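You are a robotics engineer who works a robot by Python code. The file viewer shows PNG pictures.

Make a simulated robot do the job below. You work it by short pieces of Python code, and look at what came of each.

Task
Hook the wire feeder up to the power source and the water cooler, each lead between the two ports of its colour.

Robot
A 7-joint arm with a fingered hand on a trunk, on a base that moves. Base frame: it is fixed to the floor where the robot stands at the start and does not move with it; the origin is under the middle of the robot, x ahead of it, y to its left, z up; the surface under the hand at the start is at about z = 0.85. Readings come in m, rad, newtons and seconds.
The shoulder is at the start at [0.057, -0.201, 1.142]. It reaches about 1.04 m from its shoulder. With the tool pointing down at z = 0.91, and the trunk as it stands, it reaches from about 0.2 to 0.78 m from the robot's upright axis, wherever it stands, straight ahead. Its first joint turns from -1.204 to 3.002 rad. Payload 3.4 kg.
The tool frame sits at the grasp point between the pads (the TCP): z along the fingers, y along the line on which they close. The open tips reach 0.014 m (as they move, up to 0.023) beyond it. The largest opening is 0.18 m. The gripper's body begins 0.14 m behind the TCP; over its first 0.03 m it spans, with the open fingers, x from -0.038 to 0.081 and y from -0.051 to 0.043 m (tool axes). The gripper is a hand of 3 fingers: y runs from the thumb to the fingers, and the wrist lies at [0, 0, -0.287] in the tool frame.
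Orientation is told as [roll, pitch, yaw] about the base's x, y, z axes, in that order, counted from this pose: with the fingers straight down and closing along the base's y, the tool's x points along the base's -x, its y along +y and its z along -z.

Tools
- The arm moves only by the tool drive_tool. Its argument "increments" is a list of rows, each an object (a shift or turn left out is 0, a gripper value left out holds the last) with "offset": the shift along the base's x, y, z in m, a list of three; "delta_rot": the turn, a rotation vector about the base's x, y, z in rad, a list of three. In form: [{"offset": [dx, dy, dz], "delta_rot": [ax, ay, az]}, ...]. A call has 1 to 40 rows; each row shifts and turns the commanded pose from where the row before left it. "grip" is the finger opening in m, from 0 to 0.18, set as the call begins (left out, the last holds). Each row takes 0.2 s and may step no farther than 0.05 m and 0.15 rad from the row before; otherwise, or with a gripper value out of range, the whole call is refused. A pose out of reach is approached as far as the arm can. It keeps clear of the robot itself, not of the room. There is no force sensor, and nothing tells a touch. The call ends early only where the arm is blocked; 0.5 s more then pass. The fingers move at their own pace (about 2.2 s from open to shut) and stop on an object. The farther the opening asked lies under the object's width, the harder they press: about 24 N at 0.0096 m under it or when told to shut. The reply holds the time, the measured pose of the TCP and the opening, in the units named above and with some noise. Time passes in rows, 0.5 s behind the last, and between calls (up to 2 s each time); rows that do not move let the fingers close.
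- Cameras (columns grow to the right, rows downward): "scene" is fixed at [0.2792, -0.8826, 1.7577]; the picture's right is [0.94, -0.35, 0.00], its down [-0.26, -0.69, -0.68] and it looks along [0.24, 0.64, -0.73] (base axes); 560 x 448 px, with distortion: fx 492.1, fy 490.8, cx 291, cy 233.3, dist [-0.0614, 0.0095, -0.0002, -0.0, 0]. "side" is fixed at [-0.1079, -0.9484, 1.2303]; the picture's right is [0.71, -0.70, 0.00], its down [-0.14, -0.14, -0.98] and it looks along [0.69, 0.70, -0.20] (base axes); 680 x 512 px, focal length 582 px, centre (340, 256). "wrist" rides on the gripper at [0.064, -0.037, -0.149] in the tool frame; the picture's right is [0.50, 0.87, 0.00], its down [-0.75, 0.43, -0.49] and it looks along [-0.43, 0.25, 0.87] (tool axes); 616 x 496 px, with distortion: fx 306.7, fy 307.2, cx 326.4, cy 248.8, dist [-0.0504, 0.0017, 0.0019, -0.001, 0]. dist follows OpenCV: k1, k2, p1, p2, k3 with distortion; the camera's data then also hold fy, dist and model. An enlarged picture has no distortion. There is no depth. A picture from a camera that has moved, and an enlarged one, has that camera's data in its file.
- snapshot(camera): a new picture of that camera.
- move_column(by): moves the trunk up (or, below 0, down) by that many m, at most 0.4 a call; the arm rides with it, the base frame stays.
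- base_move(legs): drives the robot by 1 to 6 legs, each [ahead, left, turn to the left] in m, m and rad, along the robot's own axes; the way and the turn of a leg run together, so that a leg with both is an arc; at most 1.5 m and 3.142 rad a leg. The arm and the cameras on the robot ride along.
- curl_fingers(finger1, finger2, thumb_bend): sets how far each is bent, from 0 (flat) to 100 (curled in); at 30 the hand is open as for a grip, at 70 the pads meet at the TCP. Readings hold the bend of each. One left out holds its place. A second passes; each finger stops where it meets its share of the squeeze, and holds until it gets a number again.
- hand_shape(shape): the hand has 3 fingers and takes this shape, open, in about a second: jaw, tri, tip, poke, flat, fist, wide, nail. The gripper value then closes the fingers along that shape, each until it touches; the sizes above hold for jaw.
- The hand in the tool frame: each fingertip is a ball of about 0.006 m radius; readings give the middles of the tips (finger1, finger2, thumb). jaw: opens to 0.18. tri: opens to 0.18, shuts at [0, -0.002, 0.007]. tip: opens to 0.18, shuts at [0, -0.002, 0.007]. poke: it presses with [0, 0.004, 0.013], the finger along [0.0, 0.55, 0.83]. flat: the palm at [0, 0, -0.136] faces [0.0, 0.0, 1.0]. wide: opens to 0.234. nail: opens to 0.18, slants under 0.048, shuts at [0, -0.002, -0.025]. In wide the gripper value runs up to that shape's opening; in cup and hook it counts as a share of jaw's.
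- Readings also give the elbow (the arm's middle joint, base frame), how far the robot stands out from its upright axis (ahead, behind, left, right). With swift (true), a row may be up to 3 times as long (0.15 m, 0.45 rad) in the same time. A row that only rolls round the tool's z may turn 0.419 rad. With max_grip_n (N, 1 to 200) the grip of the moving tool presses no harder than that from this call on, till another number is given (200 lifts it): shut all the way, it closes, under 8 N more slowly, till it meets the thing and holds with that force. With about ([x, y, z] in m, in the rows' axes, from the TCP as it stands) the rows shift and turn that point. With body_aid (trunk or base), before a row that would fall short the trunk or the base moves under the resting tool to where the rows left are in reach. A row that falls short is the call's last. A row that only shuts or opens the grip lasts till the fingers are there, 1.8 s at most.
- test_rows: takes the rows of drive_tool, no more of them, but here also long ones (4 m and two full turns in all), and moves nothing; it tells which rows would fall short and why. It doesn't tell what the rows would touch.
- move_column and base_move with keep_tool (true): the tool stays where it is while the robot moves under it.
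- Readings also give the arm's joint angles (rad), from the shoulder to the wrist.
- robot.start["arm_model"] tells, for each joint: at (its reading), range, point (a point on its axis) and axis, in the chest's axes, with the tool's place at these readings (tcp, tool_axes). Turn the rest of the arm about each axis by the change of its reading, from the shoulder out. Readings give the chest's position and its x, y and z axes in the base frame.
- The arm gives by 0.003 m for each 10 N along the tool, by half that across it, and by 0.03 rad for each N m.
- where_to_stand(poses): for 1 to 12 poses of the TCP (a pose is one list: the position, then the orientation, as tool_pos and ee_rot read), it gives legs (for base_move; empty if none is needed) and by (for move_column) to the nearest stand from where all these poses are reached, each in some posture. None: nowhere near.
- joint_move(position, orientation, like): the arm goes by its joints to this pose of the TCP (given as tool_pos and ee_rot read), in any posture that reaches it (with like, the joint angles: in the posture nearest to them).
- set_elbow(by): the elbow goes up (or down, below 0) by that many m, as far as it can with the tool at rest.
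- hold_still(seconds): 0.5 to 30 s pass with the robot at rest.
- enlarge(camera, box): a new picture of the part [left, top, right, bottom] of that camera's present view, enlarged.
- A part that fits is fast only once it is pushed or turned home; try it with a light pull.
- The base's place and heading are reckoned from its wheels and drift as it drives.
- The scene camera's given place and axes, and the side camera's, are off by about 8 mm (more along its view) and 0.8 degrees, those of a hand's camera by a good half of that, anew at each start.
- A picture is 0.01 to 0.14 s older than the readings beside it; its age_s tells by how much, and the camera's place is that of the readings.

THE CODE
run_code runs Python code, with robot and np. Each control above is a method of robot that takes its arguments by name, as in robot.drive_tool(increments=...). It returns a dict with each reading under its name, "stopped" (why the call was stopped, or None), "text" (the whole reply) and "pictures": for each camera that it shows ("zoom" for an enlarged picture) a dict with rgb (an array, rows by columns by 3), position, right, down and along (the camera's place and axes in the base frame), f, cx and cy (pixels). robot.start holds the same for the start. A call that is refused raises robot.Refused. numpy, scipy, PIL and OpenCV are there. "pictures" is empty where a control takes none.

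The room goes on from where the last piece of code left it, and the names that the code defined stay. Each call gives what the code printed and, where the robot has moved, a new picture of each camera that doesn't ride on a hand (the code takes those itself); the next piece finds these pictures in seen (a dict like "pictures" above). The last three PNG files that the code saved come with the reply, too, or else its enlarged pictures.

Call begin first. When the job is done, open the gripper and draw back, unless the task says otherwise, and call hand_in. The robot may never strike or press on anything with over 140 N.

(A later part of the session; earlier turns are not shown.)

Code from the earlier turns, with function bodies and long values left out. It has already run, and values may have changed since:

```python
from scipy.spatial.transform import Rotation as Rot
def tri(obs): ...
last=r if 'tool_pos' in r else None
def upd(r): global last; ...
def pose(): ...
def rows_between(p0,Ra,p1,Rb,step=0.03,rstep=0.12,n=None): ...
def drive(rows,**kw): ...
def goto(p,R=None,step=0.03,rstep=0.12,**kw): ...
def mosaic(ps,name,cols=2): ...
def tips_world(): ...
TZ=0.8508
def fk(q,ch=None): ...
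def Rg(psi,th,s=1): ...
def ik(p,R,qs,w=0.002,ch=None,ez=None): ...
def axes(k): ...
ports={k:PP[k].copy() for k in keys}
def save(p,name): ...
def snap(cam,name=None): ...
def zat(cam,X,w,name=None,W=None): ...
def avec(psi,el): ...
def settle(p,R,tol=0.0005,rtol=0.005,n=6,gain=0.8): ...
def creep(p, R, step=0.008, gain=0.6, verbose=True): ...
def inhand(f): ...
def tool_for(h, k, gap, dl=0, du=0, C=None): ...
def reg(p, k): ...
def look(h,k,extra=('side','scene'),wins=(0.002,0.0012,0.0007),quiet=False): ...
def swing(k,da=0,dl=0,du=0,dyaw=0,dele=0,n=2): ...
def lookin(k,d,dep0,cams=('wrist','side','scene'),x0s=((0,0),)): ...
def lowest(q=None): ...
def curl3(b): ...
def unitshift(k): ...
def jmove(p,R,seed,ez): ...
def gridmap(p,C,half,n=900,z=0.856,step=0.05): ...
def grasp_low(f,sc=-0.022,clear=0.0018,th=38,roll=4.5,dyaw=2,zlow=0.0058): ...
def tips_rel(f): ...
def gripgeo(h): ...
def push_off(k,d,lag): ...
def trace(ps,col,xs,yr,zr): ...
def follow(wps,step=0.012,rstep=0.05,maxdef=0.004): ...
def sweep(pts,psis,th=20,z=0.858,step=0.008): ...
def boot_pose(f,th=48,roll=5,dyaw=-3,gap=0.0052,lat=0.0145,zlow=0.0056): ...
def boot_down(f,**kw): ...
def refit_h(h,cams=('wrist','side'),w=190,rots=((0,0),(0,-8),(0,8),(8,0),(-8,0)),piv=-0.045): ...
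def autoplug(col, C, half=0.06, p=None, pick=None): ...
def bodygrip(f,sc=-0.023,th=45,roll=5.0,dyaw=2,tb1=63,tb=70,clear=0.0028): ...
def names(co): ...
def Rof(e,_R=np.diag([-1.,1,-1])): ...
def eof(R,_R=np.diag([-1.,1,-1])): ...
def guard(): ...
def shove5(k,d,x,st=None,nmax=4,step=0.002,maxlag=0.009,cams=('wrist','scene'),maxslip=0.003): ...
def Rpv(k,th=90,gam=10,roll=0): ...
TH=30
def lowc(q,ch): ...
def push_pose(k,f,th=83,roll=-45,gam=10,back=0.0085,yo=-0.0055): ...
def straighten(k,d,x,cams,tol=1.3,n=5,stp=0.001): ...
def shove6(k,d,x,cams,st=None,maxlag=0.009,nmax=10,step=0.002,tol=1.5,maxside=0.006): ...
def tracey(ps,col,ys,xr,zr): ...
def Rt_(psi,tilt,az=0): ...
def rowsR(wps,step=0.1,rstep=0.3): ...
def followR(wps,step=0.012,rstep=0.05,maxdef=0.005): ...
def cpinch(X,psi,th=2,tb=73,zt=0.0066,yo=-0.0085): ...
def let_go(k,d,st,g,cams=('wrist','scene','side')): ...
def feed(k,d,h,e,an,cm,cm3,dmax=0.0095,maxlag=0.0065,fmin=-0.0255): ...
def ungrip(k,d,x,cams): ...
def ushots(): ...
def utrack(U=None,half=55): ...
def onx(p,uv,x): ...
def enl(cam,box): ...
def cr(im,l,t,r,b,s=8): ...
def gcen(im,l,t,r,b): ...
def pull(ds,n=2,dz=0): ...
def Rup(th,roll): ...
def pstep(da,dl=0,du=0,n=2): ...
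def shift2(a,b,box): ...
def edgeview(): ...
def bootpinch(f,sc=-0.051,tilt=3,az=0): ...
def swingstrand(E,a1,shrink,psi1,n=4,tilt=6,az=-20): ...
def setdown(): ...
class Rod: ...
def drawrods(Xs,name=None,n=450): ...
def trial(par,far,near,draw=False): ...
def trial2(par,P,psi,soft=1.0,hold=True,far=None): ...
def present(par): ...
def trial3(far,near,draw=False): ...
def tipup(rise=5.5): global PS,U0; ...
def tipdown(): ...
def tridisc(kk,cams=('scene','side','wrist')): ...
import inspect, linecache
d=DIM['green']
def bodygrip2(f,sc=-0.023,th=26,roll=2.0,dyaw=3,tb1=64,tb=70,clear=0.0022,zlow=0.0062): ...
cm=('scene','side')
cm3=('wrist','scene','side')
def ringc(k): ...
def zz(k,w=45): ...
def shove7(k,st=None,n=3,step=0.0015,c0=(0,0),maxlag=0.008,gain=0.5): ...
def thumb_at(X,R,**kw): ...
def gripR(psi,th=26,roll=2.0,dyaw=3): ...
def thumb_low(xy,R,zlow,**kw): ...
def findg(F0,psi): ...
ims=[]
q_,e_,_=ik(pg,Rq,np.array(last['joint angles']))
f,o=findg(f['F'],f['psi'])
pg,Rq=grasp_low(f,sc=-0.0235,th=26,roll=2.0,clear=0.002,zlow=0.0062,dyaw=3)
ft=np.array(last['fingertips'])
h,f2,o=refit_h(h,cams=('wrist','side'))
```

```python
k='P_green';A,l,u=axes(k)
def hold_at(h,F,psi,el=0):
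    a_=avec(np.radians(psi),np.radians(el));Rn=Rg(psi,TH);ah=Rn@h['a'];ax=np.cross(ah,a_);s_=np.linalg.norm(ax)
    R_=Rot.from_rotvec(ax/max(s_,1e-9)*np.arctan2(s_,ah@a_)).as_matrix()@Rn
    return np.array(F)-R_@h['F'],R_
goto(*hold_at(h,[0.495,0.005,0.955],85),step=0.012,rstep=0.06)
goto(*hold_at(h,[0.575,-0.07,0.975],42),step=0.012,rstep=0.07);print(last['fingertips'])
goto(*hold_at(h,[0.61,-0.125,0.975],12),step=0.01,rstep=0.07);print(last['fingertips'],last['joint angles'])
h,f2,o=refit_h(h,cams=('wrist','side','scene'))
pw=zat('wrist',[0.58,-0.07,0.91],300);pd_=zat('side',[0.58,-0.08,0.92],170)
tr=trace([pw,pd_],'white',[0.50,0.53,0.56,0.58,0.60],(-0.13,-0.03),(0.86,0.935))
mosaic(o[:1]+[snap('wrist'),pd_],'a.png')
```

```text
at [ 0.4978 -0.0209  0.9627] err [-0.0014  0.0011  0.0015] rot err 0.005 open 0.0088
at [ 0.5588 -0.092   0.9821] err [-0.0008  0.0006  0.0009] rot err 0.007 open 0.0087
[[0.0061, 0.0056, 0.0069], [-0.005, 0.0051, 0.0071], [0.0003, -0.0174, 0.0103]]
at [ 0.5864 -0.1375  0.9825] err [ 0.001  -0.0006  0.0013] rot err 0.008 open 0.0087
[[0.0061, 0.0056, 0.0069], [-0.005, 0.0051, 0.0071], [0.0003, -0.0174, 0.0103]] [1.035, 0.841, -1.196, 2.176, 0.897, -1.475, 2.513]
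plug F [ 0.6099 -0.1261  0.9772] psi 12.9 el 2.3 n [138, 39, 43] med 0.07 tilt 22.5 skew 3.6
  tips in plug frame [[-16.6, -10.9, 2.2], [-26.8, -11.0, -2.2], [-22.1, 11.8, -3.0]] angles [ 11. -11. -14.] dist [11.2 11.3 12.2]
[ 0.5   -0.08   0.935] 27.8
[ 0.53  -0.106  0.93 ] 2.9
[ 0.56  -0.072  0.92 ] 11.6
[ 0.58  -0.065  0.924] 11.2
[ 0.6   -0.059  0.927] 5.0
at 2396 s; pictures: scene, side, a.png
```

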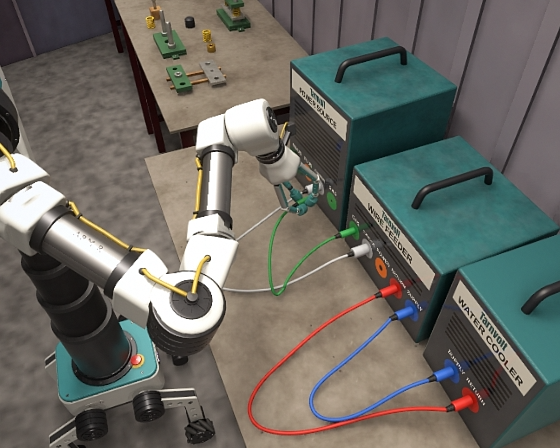

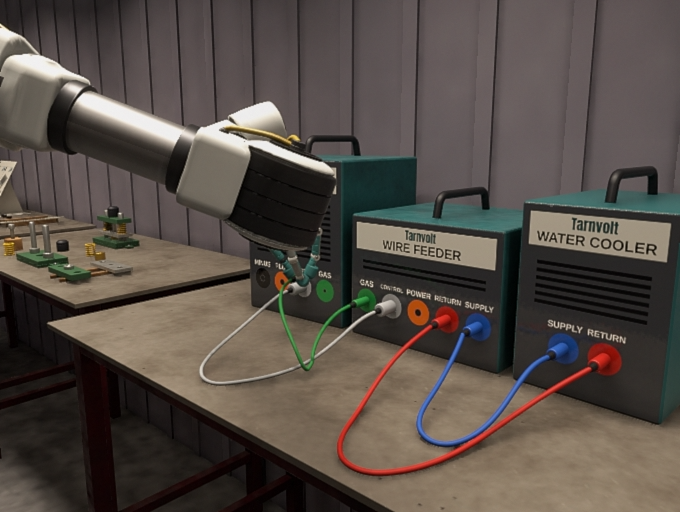

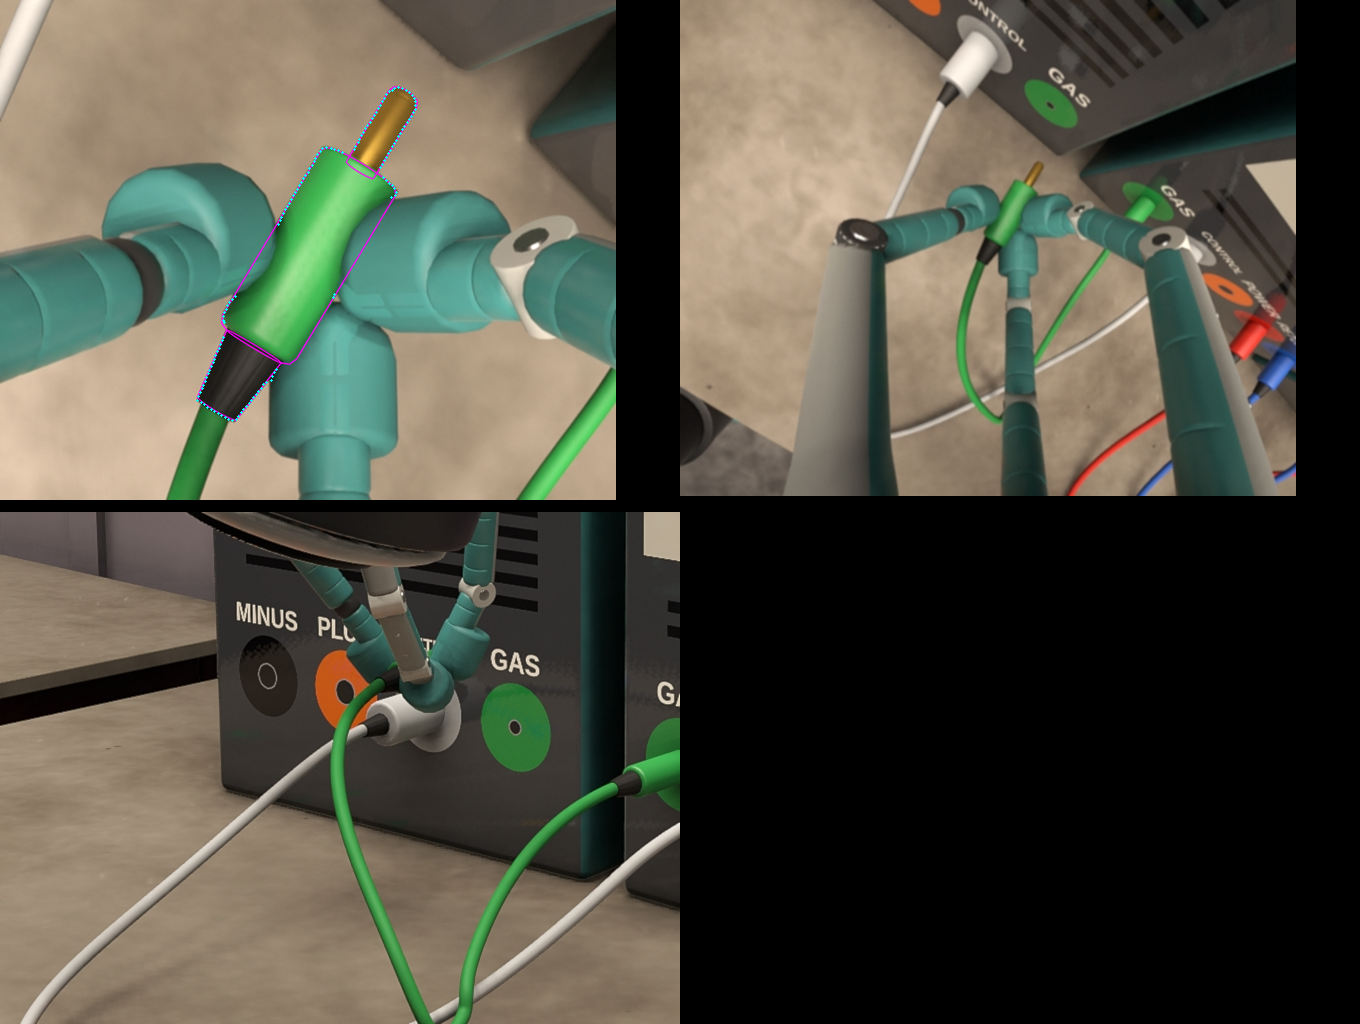

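```python
pt,Rt=tool_for(h,k,0.05,dl=-0.008,du=0.0)
goto(pt,Rt,step=0.008,rstep=0.05)
h,f2,o=refit_h(h,cams=('wrist','side','scene'))
pt,Rt=tool_for(h,k,0.02)
goto(pt,Rt,step=0.008,rstep=0.05)
h,f2,o=refit_h(h,cams=('wrist','side','scene'));print(last['fingertips'])
h,e,an,o=look(h,k,extra=('side','scene'))
p_,R_=pose();Kc=p_+R_@[0.055,0.032,-0.06]
ks=zat('side',Kc,150);kc=zat('scene',Kc,130)
mosaic([o[0],ks,kc,snap('wrist')],'a.png');print(last['joint angles'],lowest())
```

```text
at [ 0.5891 -0.1317  0.9322] err [ 0.0014 -0.0028 -0.0005] rot err 0.007 open 0.0088
plug F [ 0.6145 -0.1209  0.9259] psi 6.9 el -2.8 n [140, 44, 55] med 0.08 tilt 25.0 skew 4.0
  tips in plug frame [[-18.0, -12.7, 1.3], [-28.0, -12.9, -3.6], [-23.4, 10.0, -4.2]] angles [  6. -15. -23.] dist [12.8 13.4 10.8]
at [ 0.615  -0.1178  0.9309] err [-0.0002  0.0015 -0.0005] rot err 0.006 open 0.0088
plug F [ 0.6391 -0.107   0.9236] psi 7.3 el 0.8 n [141, 37, 56] med 0.06 tilt 24.3 skew 3.6
  tips in plug frame [[-16.4, -12.7, 3.8], [-26.4, -12.8, -0.9], [-21.7, 10.0, -1.6]] angles [17. -4. -9.] dist [13.3 12.8 10.2]
[[0.0061, 0.0056, 0.0069], [-0.005, 0.0051, 0.0071], [0.0003, -0.0174, 0.0103]]
tip a,l,u [-23.    1.1  -2. ] yaw,el [0.2 1.2] n [138, 39, 50] shift [-1.3 -0.6  0.7] | in hand [20.1 -6.  17.7] tilt 23.9 skew 3.5
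[0.972, 0.728, -1.237, 2.037, 0.756, -1.449, 2.59] {'elbow': 0.195, 'wrist': 0.271, 'fore': 0.262}
at 2399 s; pictures: scene, side, a.png
```

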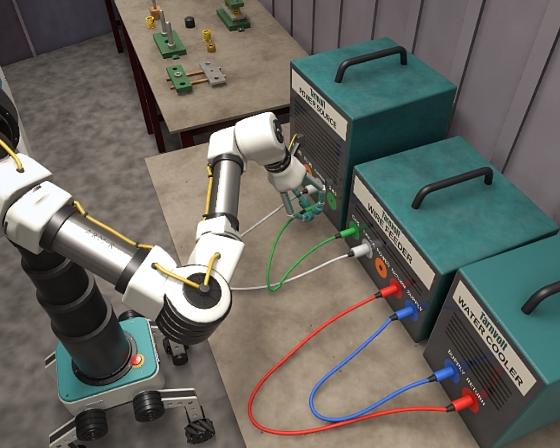

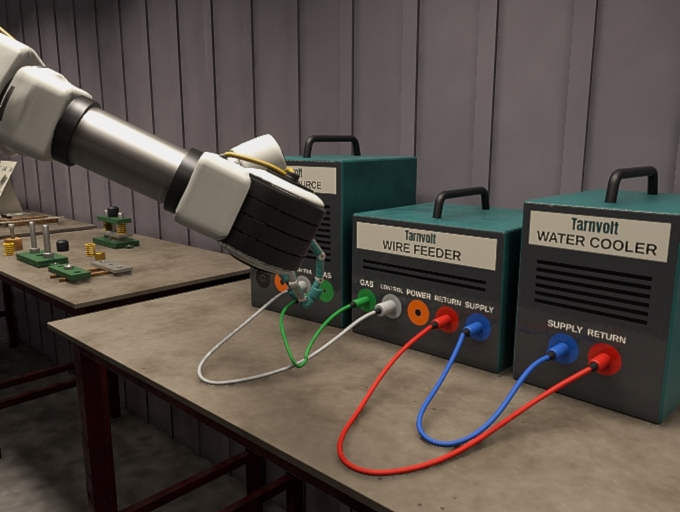

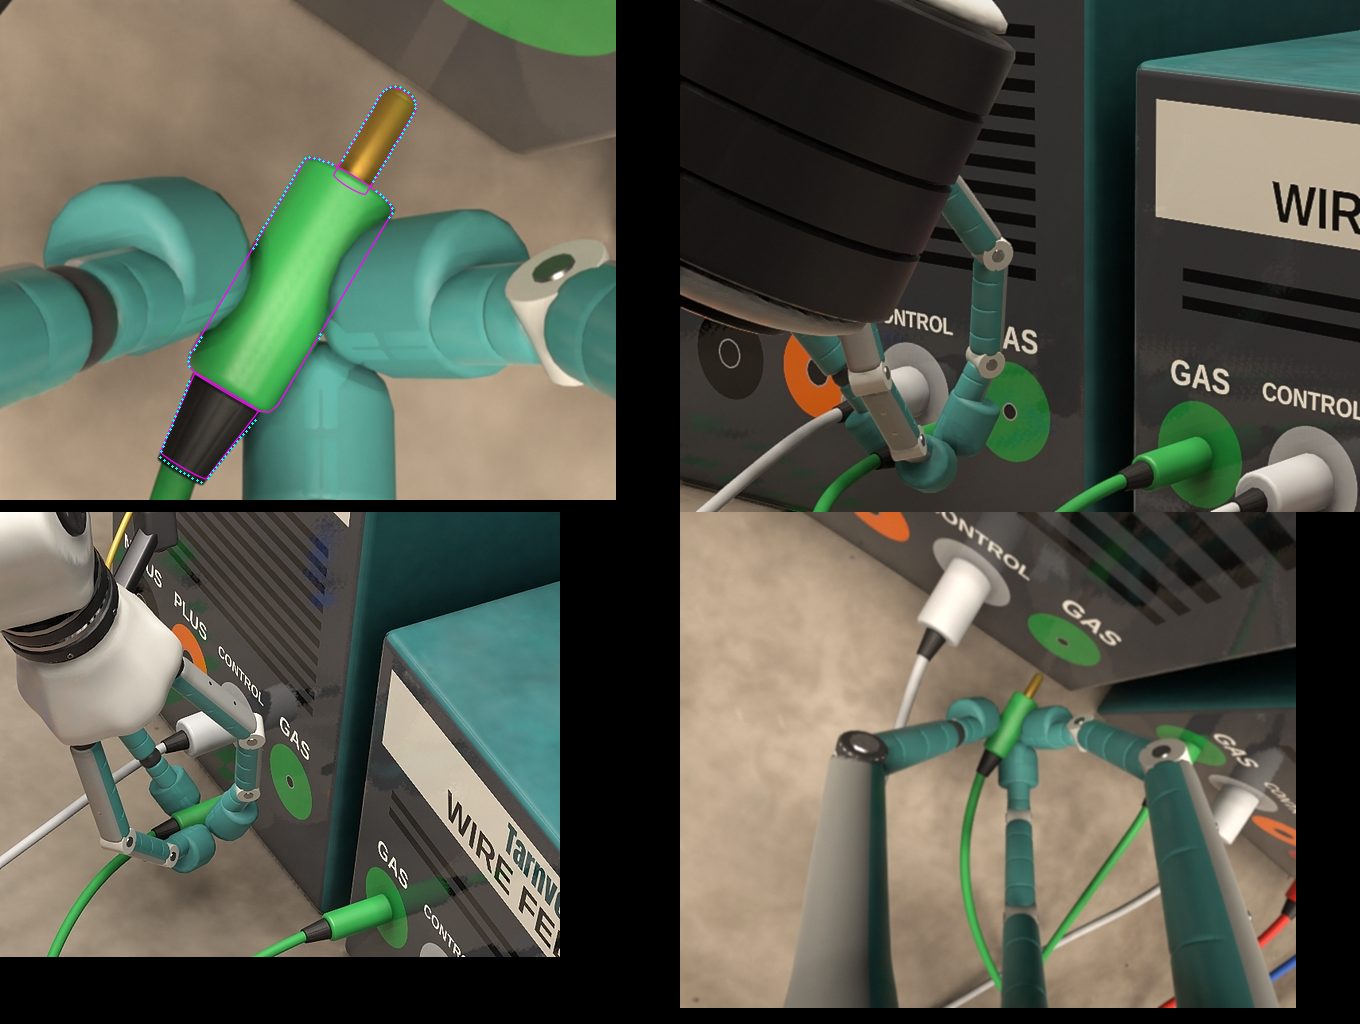

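```python
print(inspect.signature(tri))
def tri2(pa,ua,pb,ub):
    M=np.zeros((3,3));b_=np.zeros(3)
    for p__,uv in ((pa,ua),(pb,ub)):
        dv=np.array(p__['along'])+(uv[0]-p__['cx'])/p__['f']*np.array(p__['right'])+(uv[1]-p__['cy'])/p__['f']*np.array(p__['down']);dv/=np.linalg.norm(dv)
        Pm=np.eye(3)-np.outer(dv,dv);M+=Pm;b_+=Pm@np.array(p__['position'])
    return np.linalg.solve(M,b_)
Kn=tri2(ks,(316,255),kc,(250,229));print(Kn,'port frame',((Kn-ports[k])@np.array([A,l,u]).T*1000).round(1),'tool',(R_.T@(Kn-p_)*1000).round(1))
Kn2=tri2(ks,(307,363),kc,(245,283));print('port frame',((Kn2-ports[k])@np.array([A,l,u]).T*1000).round(1),'tool',(R_.T@(Kn2-p_)*1000).round(1))
print('tips',((tips_world()-ports[k])@np.array([A,l,u]).T*1000).round(1))
Cc=p_+R_@[0.064,-0.037,-0.149];print('cam',((Cc-ports[k])@np.array([A,l,u]).T*1000).round(1))
save(zat('scene',Cc,100),'a.png')
```

```text
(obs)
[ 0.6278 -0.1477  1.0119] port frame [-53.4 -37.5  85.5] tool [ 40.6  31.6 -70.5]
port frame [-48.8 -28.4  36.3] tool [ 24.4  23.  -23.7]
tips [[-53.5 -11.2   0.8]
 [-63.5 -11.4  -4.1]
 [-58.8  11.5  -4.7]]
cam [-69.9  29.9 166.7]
at 2399 s; pictures: a.png
```

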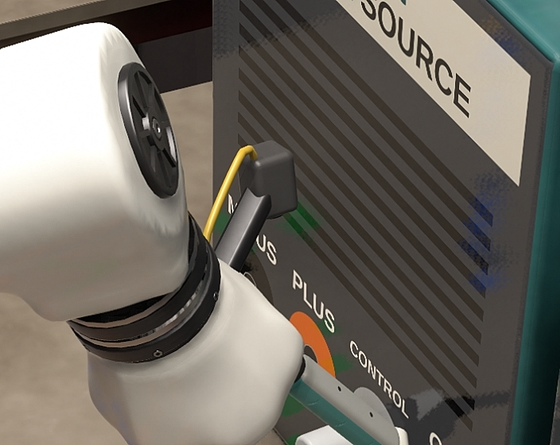

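```python
x,o,st5,h=feed(k,d,h,e,an,cm,cm3,fmin=-0.0232)
mosaic(o,'a.png');print(last['fingertips'],last['bend'])
```

```text
tip a,l,u [-14.   -0.1   0.3] yaw,el [0.2 0.3] n [138, 41, 39] shift [-1.7 -0.2  0.4] | in hand [21.9 -5.6 18.1] tilt 23.6 skew 3.6
tip a,l,u [-6.   0.4 -0.6] yaw,el [0.1 0.5] n [134, 41, 41] shift [-1.4  2.   0.1] | in hand [21.2 -3.1 16.8] tilt 23.2 skew 3.7
tip a,l,u [-2.3 -0.3 -0.2] yaw,el [-0.2  0.4] n [104, 50, 38] shift [-1.4  0.6  0.4] | in hand [21.3 -6.9 17.3] tilt 23.4 skew 4.0
cmd 2.0 moved [-0.9  2.7  1.4] tip a,l,u [-2.   1.3  0.6] yaw,el [0.1 0.5] n [138, 42, 40] shift [-0.5  1.5  0.7] | in hand [20.9 -5.  18.1] tilt 23.2 skew 3.7
cmd 4.0 moved [3.3 0.3 1.2] tip a,l,u [-0.   0.6  0.6] yaw,el [0.2 0.5] n [138, 41, 42] shift [-2.5  0.4  0.8] | in hand [21.  -7.5 18.1] tilt 23.2 skew 3.6
cmd 6.0 moved [4.2 2.2 1.7] tip a,l,u [2.2 0.4 1.2] yaw,el [0.2 0.5] n [125, 41, 38] shift [-2.   0.7 -0.3] | in hand [22.  -5.1 17.2] tilt 23.2 skew 3.7
depth 2.2 of 15.5 yaw 0.3 el 0.3 off 0.5 0.9 score 152 tips [[-29.4, -12.6, 4.3], [-39.5, -12.7, -0.4], [-34.9, 10.1, -1.0]]
  tips in plug frame [[-16.2, -12.9, 3.5], [-26.3, -13.0, -1.1], [-21.5, 9.9, -1.7]] angles [ 15.  -5. -10.] dist [13.4 13.  10. ]
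depth 3.4 of 15.5 yaw 0.5 el 1.1 off 0.4 1.0 score 148 tips [[-27.5, -12.7, 2.6], [-37.8, -13.6, -1.8], [-33.2, 9.3, -2.5]]
  tips in plug frame [[-15.5, -12.9, 2.2], [-25.8, -13.6, -2.1], [-21.0, 9.2, -2.8]] angles [ 10.  -9. -17.] dist [13.  13.8  9.6]
      cmd 1.4 armlag -0.3 total lag 0.2 [[6, 5, 7], [-5, 5, 7], [0, -17, 10]]
depth 3.8 of 15.5 yaw 0.3 el 0.5 off 0.4 1.0 score 145 tips [[-28.3, -14.7, 4.7], [-39.4, -14.9, -1.4], [-33.7, 8.6, -0.9]]
  tips in plug frame [[-16.6, -14.9, 3.9], [-27.8, -15.1, -2.1], [-21.9, 8.3, -1.6]] angles [ 15.  -8. -11.] dist [15.4 15.2  8.5]
      cmd 2.8 armlag 1.1 total lag 1.3 [[6, 6, 6], [-7, 5, 7], [0, -18, 10]]
depth 4.4 of 15.5 yaw -0.0 el 1.1 off 0.4 1.0 score 149 tips [[-26.7, -13.0, 3.7], [-38.6, -12.6, -2.2], [-32.1, 10.2, -1.8]]
  tips in plug frame [[-15.6, -13.5, 3.2], [-27.6, -13.1, -2.4], [-21.1, 9.7, -2.2]] angles [ 13. -10. -13.] dist [13.9 13.3 10. ]
      cmd 4.2 armlag 0.9 total lag 2.0 [[6, 6, 6], [-8, 4, 7], [0, -18, 10]]
depth 6.0 of 15.5 yaw -0.7 el 2.0 off 0.6 0.7 score 142 tips [[-23.0, -12.6, 4.5], [-34.9, -12.2, -1.4], [-28.4, 10.6, -1.0]]
  tips in plug frame [[-13.2, -13.5, 4.5], [-25.3, -13.2, -0.9], [-19.1, 9.7, -0.8]] angles [19. -4. -5.] dist [14.2 13.3  9.7]
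      cmd 5.6 armlag -1.3 total lag 1.9 [[6, 6, 6], [-8, 4, 7], [0, -18, 10]]
[[0.0057, 0.0055, 0.0063], [-0.0075, 0.0043, 0.0069], [0.0, -0.018, 0.01]] [70.0, 69.0, 67.0]
at 2406 s; pictures: scene, side, a.png
```

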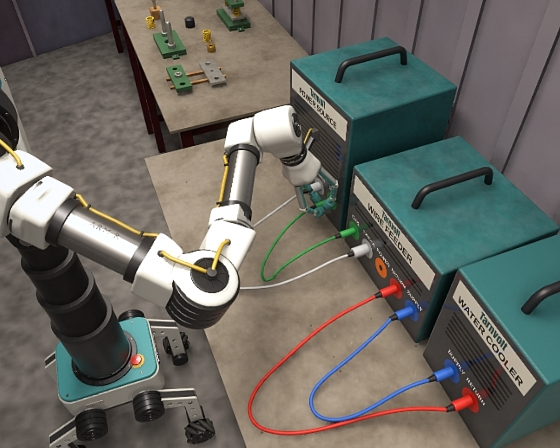

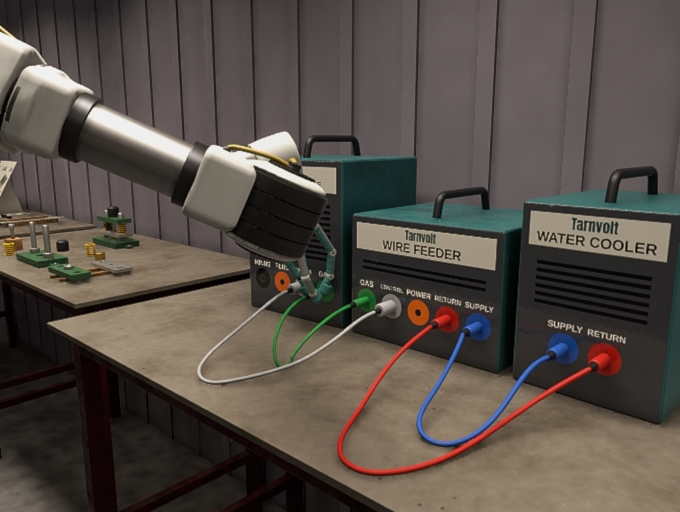

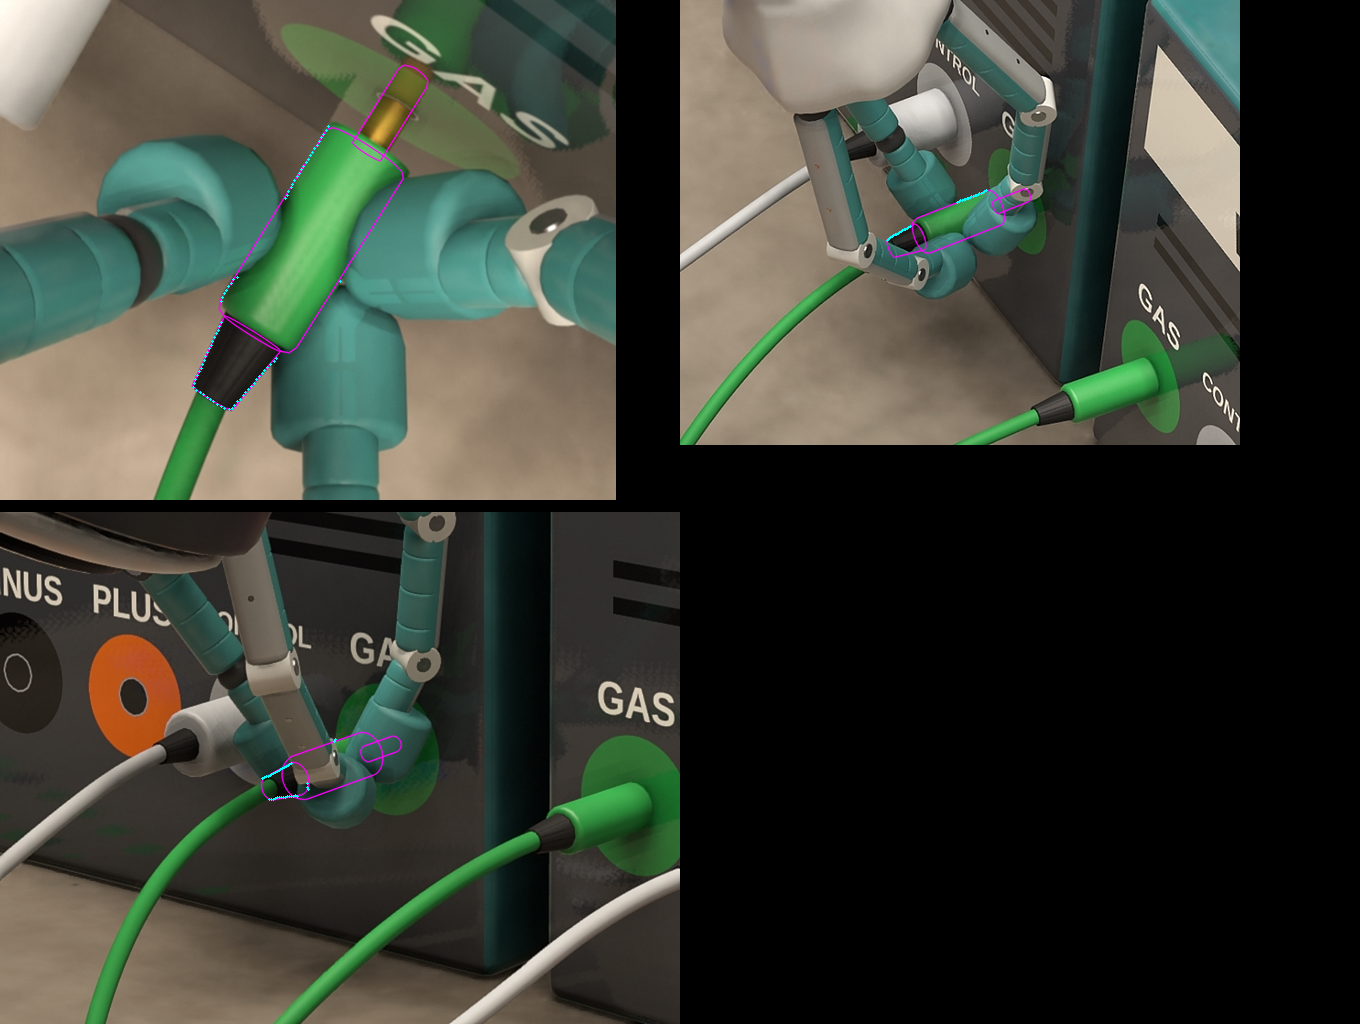

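```python
x,o,st5=shove5(k,d,x,st=st5,nmax=1,step=0.0014,cams=cm3)
swing(k,da=-0.0008,n=1)
upd(robot.curl_fingers(thumb_bend=61));swing(k,da=-0.003,dl=-0.004,n=2)
drive([{'offset':(-0.005*A+0.010*u).tolist()}]*6)
x,f,o=lookin(k,d,[x[0]-0.001,x[0],x[0]+0.001],cams=cm3,x0s=((0,0),(0,4),(3,4),(-3,4)));print(unitshift(k))
mosaic(o+[zz(k)],'a.png')
```

```text
depth 7.9 of 15.5 yaw -0.7 el 2.2 off 0.5 0.8 score 143 tips [[-24.6, -11.7, 3.6], [-36.5, -11.3, -2.3], [-30.0, 11.5, -1.9]]
  tips in plug frame [[-16.7, -12.5, 3.7], [-28.9, -12.3, -1.6], [-22.6, 10.6, -1.6]] angles [17. -8. -8.] dist [13.1 12.4 10.8]
      cmd 7.0 armlag 1.7 total lag 1.3 [[6, 6, 6], [-8, 4, 7], [0, -18, 10]]
depth 8.4 of 15.5 yaw -1.7 el 4.1 off -0.1 -0.2 score 280 tips [[-56.1, -14.5, 64.8], [-67.0, -15.1, 59.5], [-63.0, 15.5, 60.8]]
[-0.1  0.6 -0.3]
at 2412 s; pictures: scene, side, a.png
```

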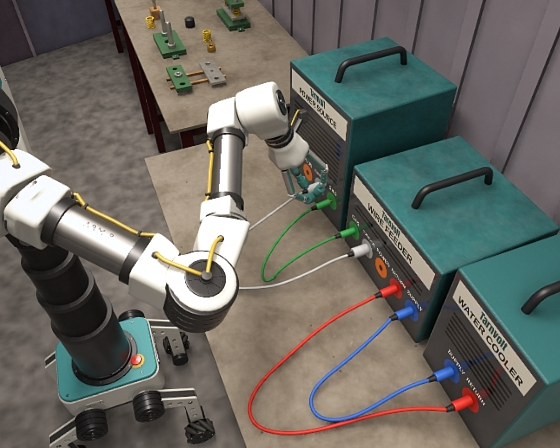

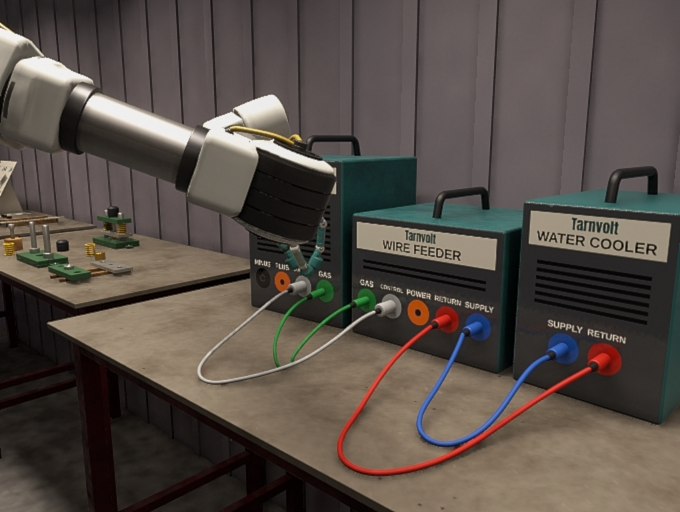

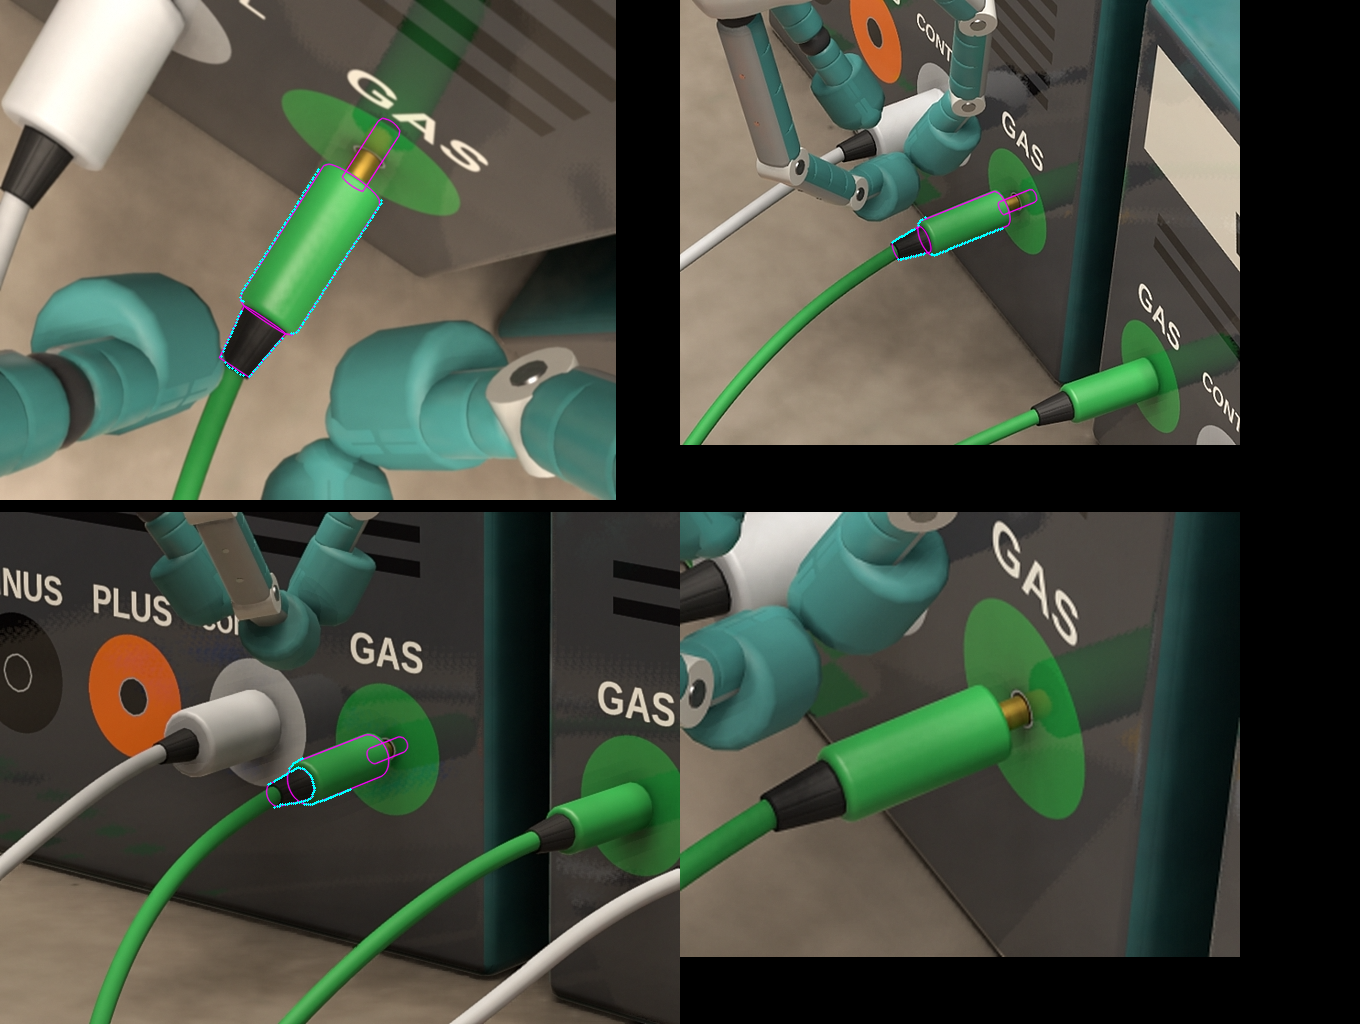

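```python
pv,Rv,g=push_pose(k,f,th=84,roll=-68,gam=10,yo=-0.0065,back=0.0085);pv=pv+0.0015*u
q_,e_,_=ik(pv,Rv,np.array([1.0,0.9,-1.6,2.06,2.5,1.04,-0.7]));print(q_.round(2),e_,lowest(q_))
ph=np.array([0.565,ports[k][1]+0.0,1.01])
qh,e_,_=ik(ph,Rv,q_);print(qh.round(2),e_,lowest(qh))
goto([0.545,ports[k][1]-0.02,1.04],step=0.03);curl3(61)
jmove(ph,Rv,qh,fk(qh)[2][3][2])
pa_=pv+0.055*u+0.009*l-0.004*A
pc,Rc=pose();t_=robot.test_rows(increments=rows_between(pc,Rc,pa_,Rv,0.02,0.1)+[{'offset':(-0.01*u).tolist()}]*5);print(t_['text'])
if 'every row' in t_['text']: goto(pa_,Rv,step=0.02);print(last['joint angles'],lowest())
mosaic([snap('wrist'),zat('side',ports[k]-0.08*A,200),zat('scene',ports[k]-0.08*A,150)],'a.png')
```

```text
[ 1.    0.8  -1.67  2.1   2.66  1.26 -1.02] 1.1172764213963806e-05 {'elbow': 0.201, 'wrist': 0.068, 'fore': 0.147}
[ 1.06  0.87 -1.63  2.37  2.77  1.43 -1.14] 8.042347065002236e-06 {'elbow': 0.227, 'wrist': 0.147, 'fore': 0.226}
at [ 0.5452 -0.123   1.0416] err [0.0002 0.001  0.0016] rot err 0.005 open 0.0159
jmove to [ 1.06  0.87 -1.62  2.38  2.77  1.43 -1.14] ik 0.0000 clear table 0.109 faces 0.093
[0.5656, -0.1036, 1.0096] [1.025, 0.876, -1.585, 2.389, 2.77, 1.431, -1.175] [0.2539, -0.4739, 1.1632]
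every row is in reach
fingertips at the last pose, as now bent (base frame): [[0.623, -0.087, 0.956], [0.624, -0.129, 0.938], [0.615, -0.093, 0.911]]
at [ 0.6118 -0.105   0.986 ] err [-0.0025 -0.0015 -0.0003] rot err 0.004 open 0.0316
[1.025, 0.84, -1.571, 2.231, 2.773, 1.312, -1.136] {'elbow': 0.215, 'wrist': 0.125, 'fore': 0.205}
at 2420 s; pictures: scene, side, a.png
```

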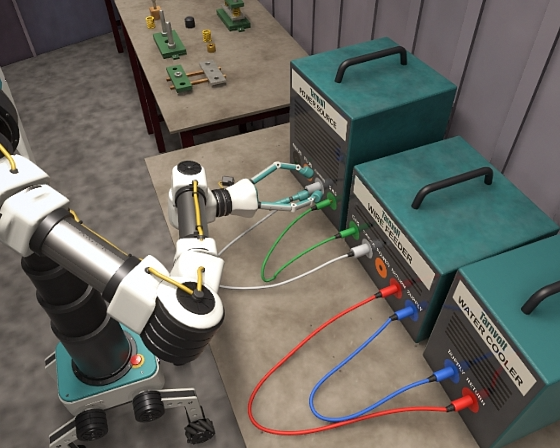

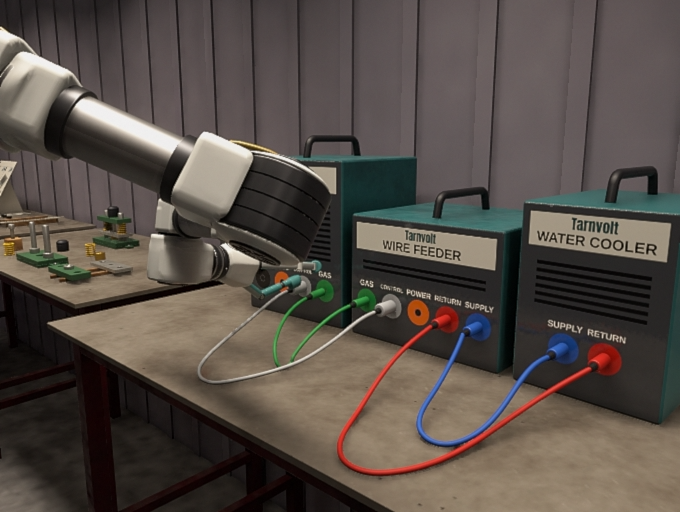

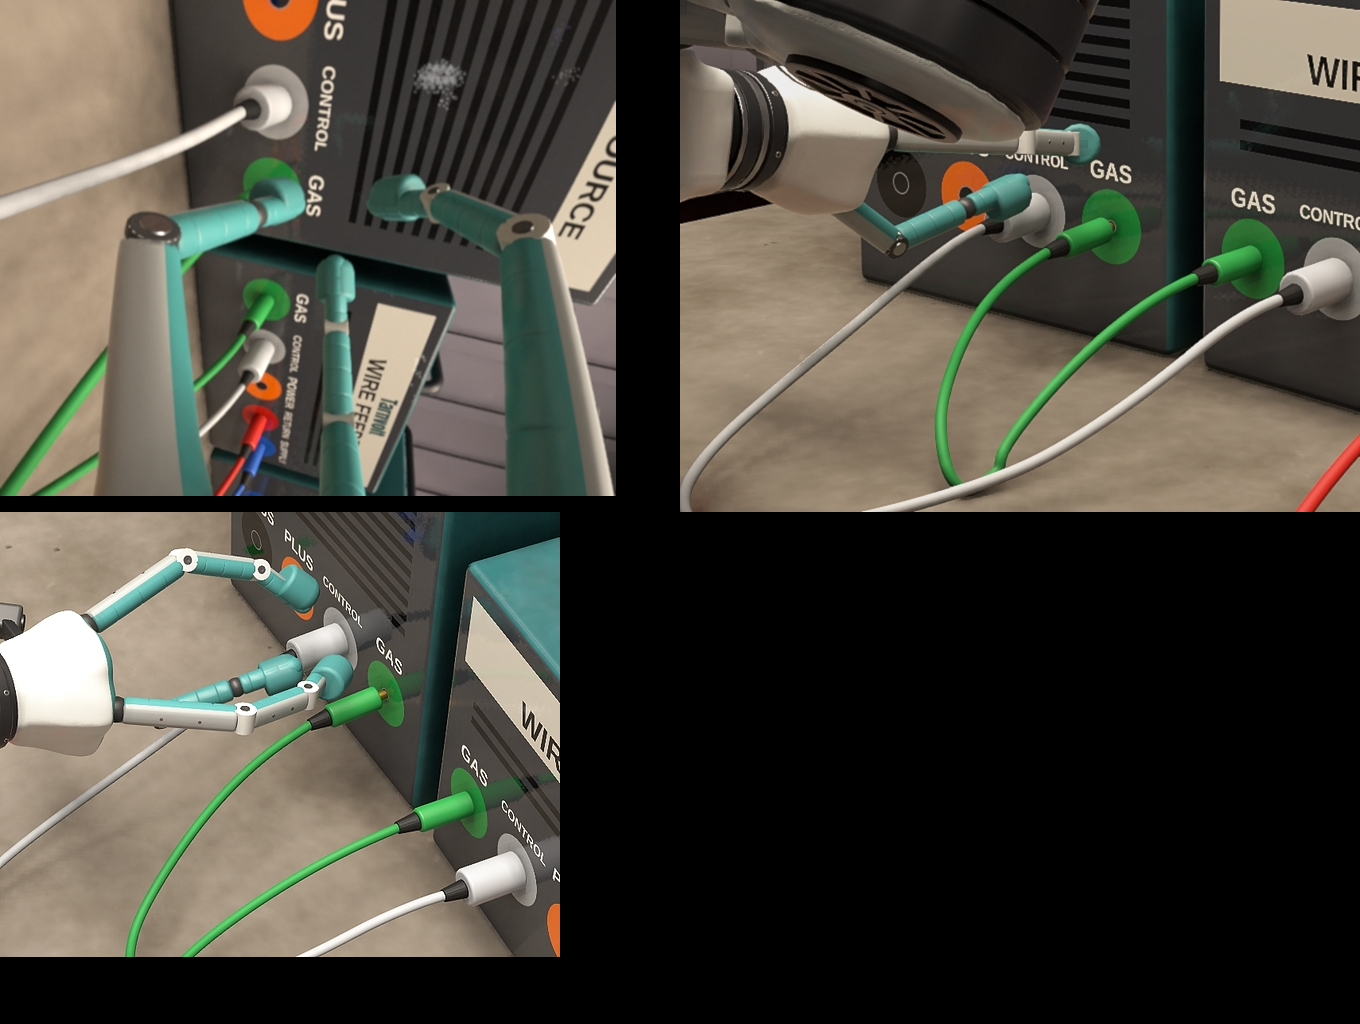

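```python
ok=creep(pv+0.0095*l-0.004*A+0.004*u,Rv,step=0.008,verbose=False)
i0=zat('scene',ports[k]-0.08*A,130)
creep(pv+0.0005*l,Rv,step=0.004,verbose=False)
settle(pv+0.0005*l,Rv,tol=0.0008,n=2,gain=0.6)
x,f,o0=lookin(k,d,[0.0084],cams=cm3,x0s=((-2,4),(0,0)));gripgeo(inhand(f));print(last['joint angles'],lowest())
mosaic([i0]+o0,'a.png')
```

```text
settled 1 err mm [1.4 0.8 0.9] rot [ 0.002 -0.003  0.002]
depth 8.3 of 15.5 yaw 0.8 el 4.9 off 0.9 -0.0 score 128 tips [[-46.6, 14.9, 23.9], [-52.4, -27.8, 5.1], [-54.9, 8.8, -22.4]]
  tips in plug frame [[-37.1, 14.6, 27.8], [-44.9, -28.0, 9.6], [-49.3, 8.7, -17.6]] angles [ 62.  19. -64.] dist [31.4 29.6 19.6]
[0.955, 0.81, -1.62, 2.112, 2.658, 1.258, -1.051] {'elbow': 0.195, 'wrist': 0.07, 'fore': 0.149}
at 2429 s; pictures: scene, side, a.png
```

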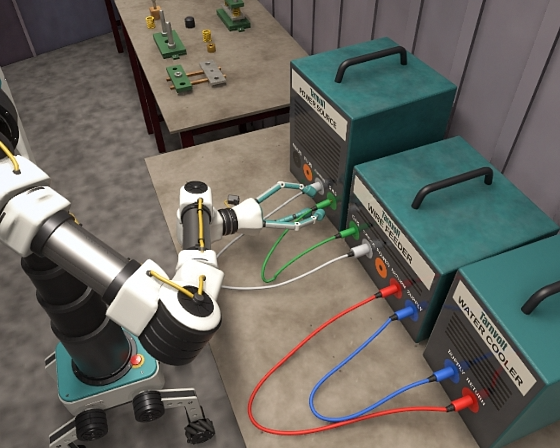

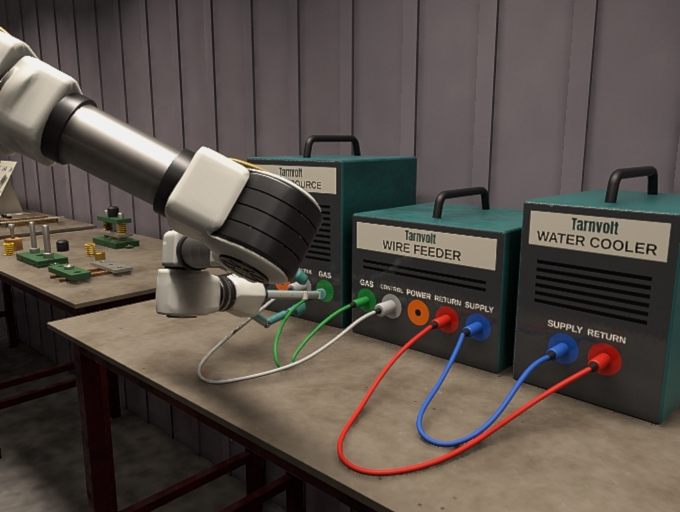

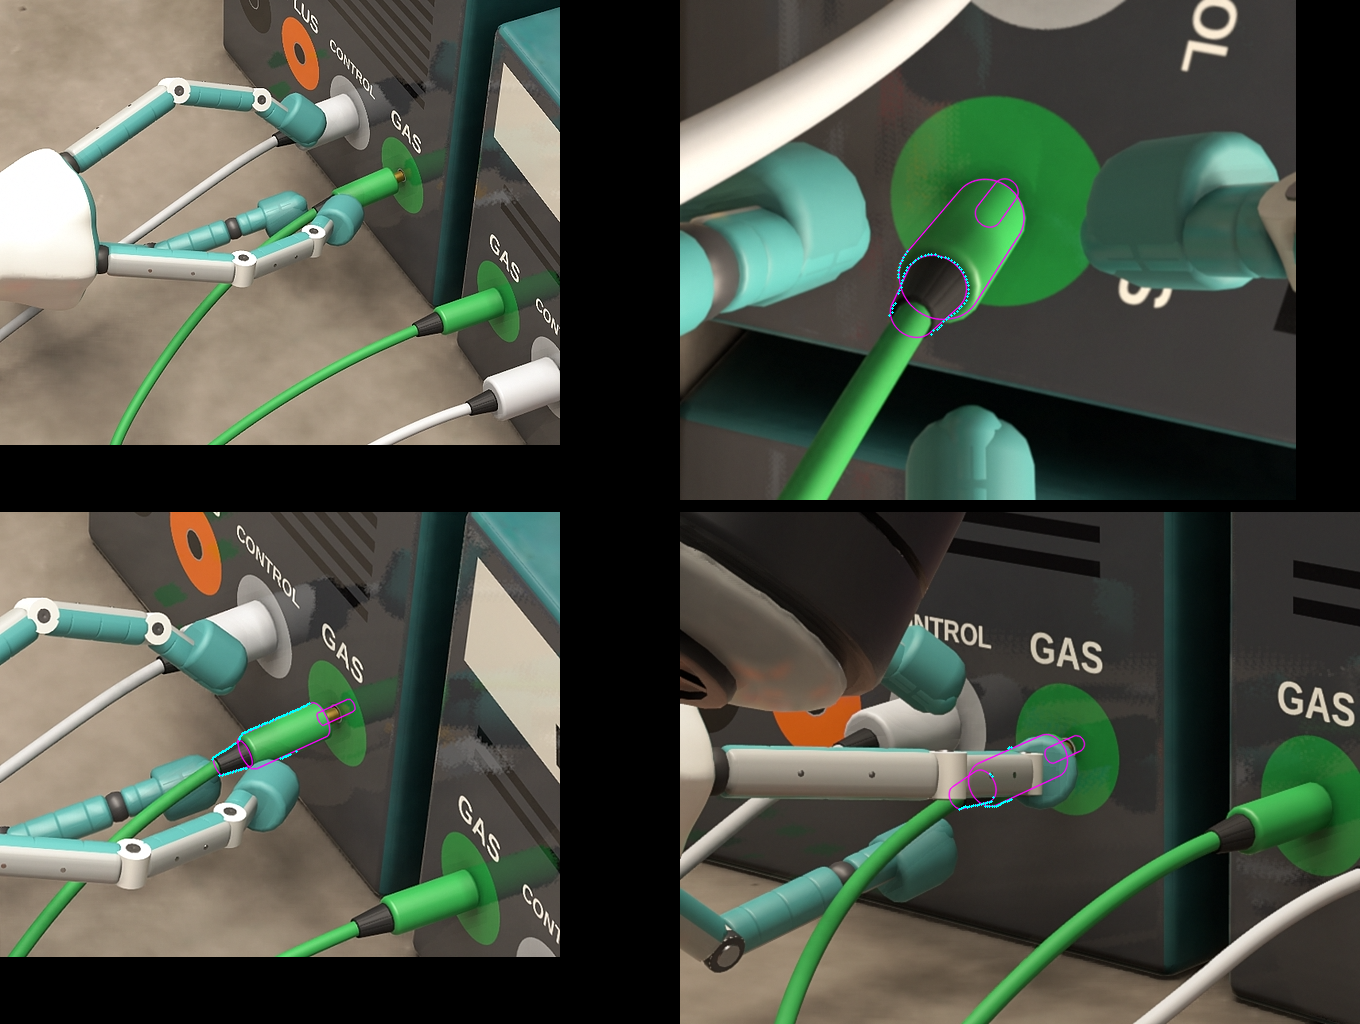

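```python
pd=reg(zat('wrist',ports[k],130),k);sh=pd.get('shift',np.zeros(3));print('shift',(np.array([A,l,u])@sh*1000).round(1))
upd(robot.curl_fingers(finger1=70,finger2=70))
upd(robot.curl_fingers(thumb_bend=66));upd(robot.curl_fingers(thumb_bend=71))
print(ringc(k),last['fingertips'],last['bend']);i0=zz(k);i1=zat('wrist',ports[k]-0.03*A,180)
st,ims=shove7(k,n=6,step=0.0017,maxlag=0.0065)
mosaic([i0,i1,ims[-1],zat('wrist',ports[k]-0.03*A,180)],'a.png')
```

```text
shift [-0.1  1.1  2.6]
(array([-0.0007, -0.0007]), np.float64(0.009325066188427485), array([-0.0496, -0.0499, -0.0519])) [[0.006, 0.0039, 0.007], [-0.0065, 0.0044, 0.0079], [-0.0004, -0.0122, 0.0082]] [70.0, 69.0, 69.0]
cmd 1.7 armlag 1.4 side [0.3 0.4] ring c [-0.6 -0.3] r 9.3 a [-49.3 -49.6 -51.6] [70.0, 69.0, 69.0]
cmd 3.4 armlag 3.2 side [0.3 0.4] ring c [-0.4  0.3] r 9.3 a [-49.3 -50.3 -51.7] [70.0, 69.0, 69.0]
cmd 5.1 armlag 4.9 side [0.3 0.4] ring c [-0.1  0.3] r 9.4 a [-49.4 -48.5 -51.7] [70.0, 69.0, 69.0]
cmd 6.8 armlag 5.2 side [0.3 0.4] ring c [-0.8  1. ] r 9.6 a [-48.  -48.2 -50.2] [70.0, 69.0, 69.0]
cmd 8.5 armlag 6.7 side [ 0.7 -0.2] ring c [-0.7  1.1] r 9.7 a [-47.7 -49.5 -50. ] [70.0, 69.0, 69.0]
at 2436 s; pictures: scene, side, a.png
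```

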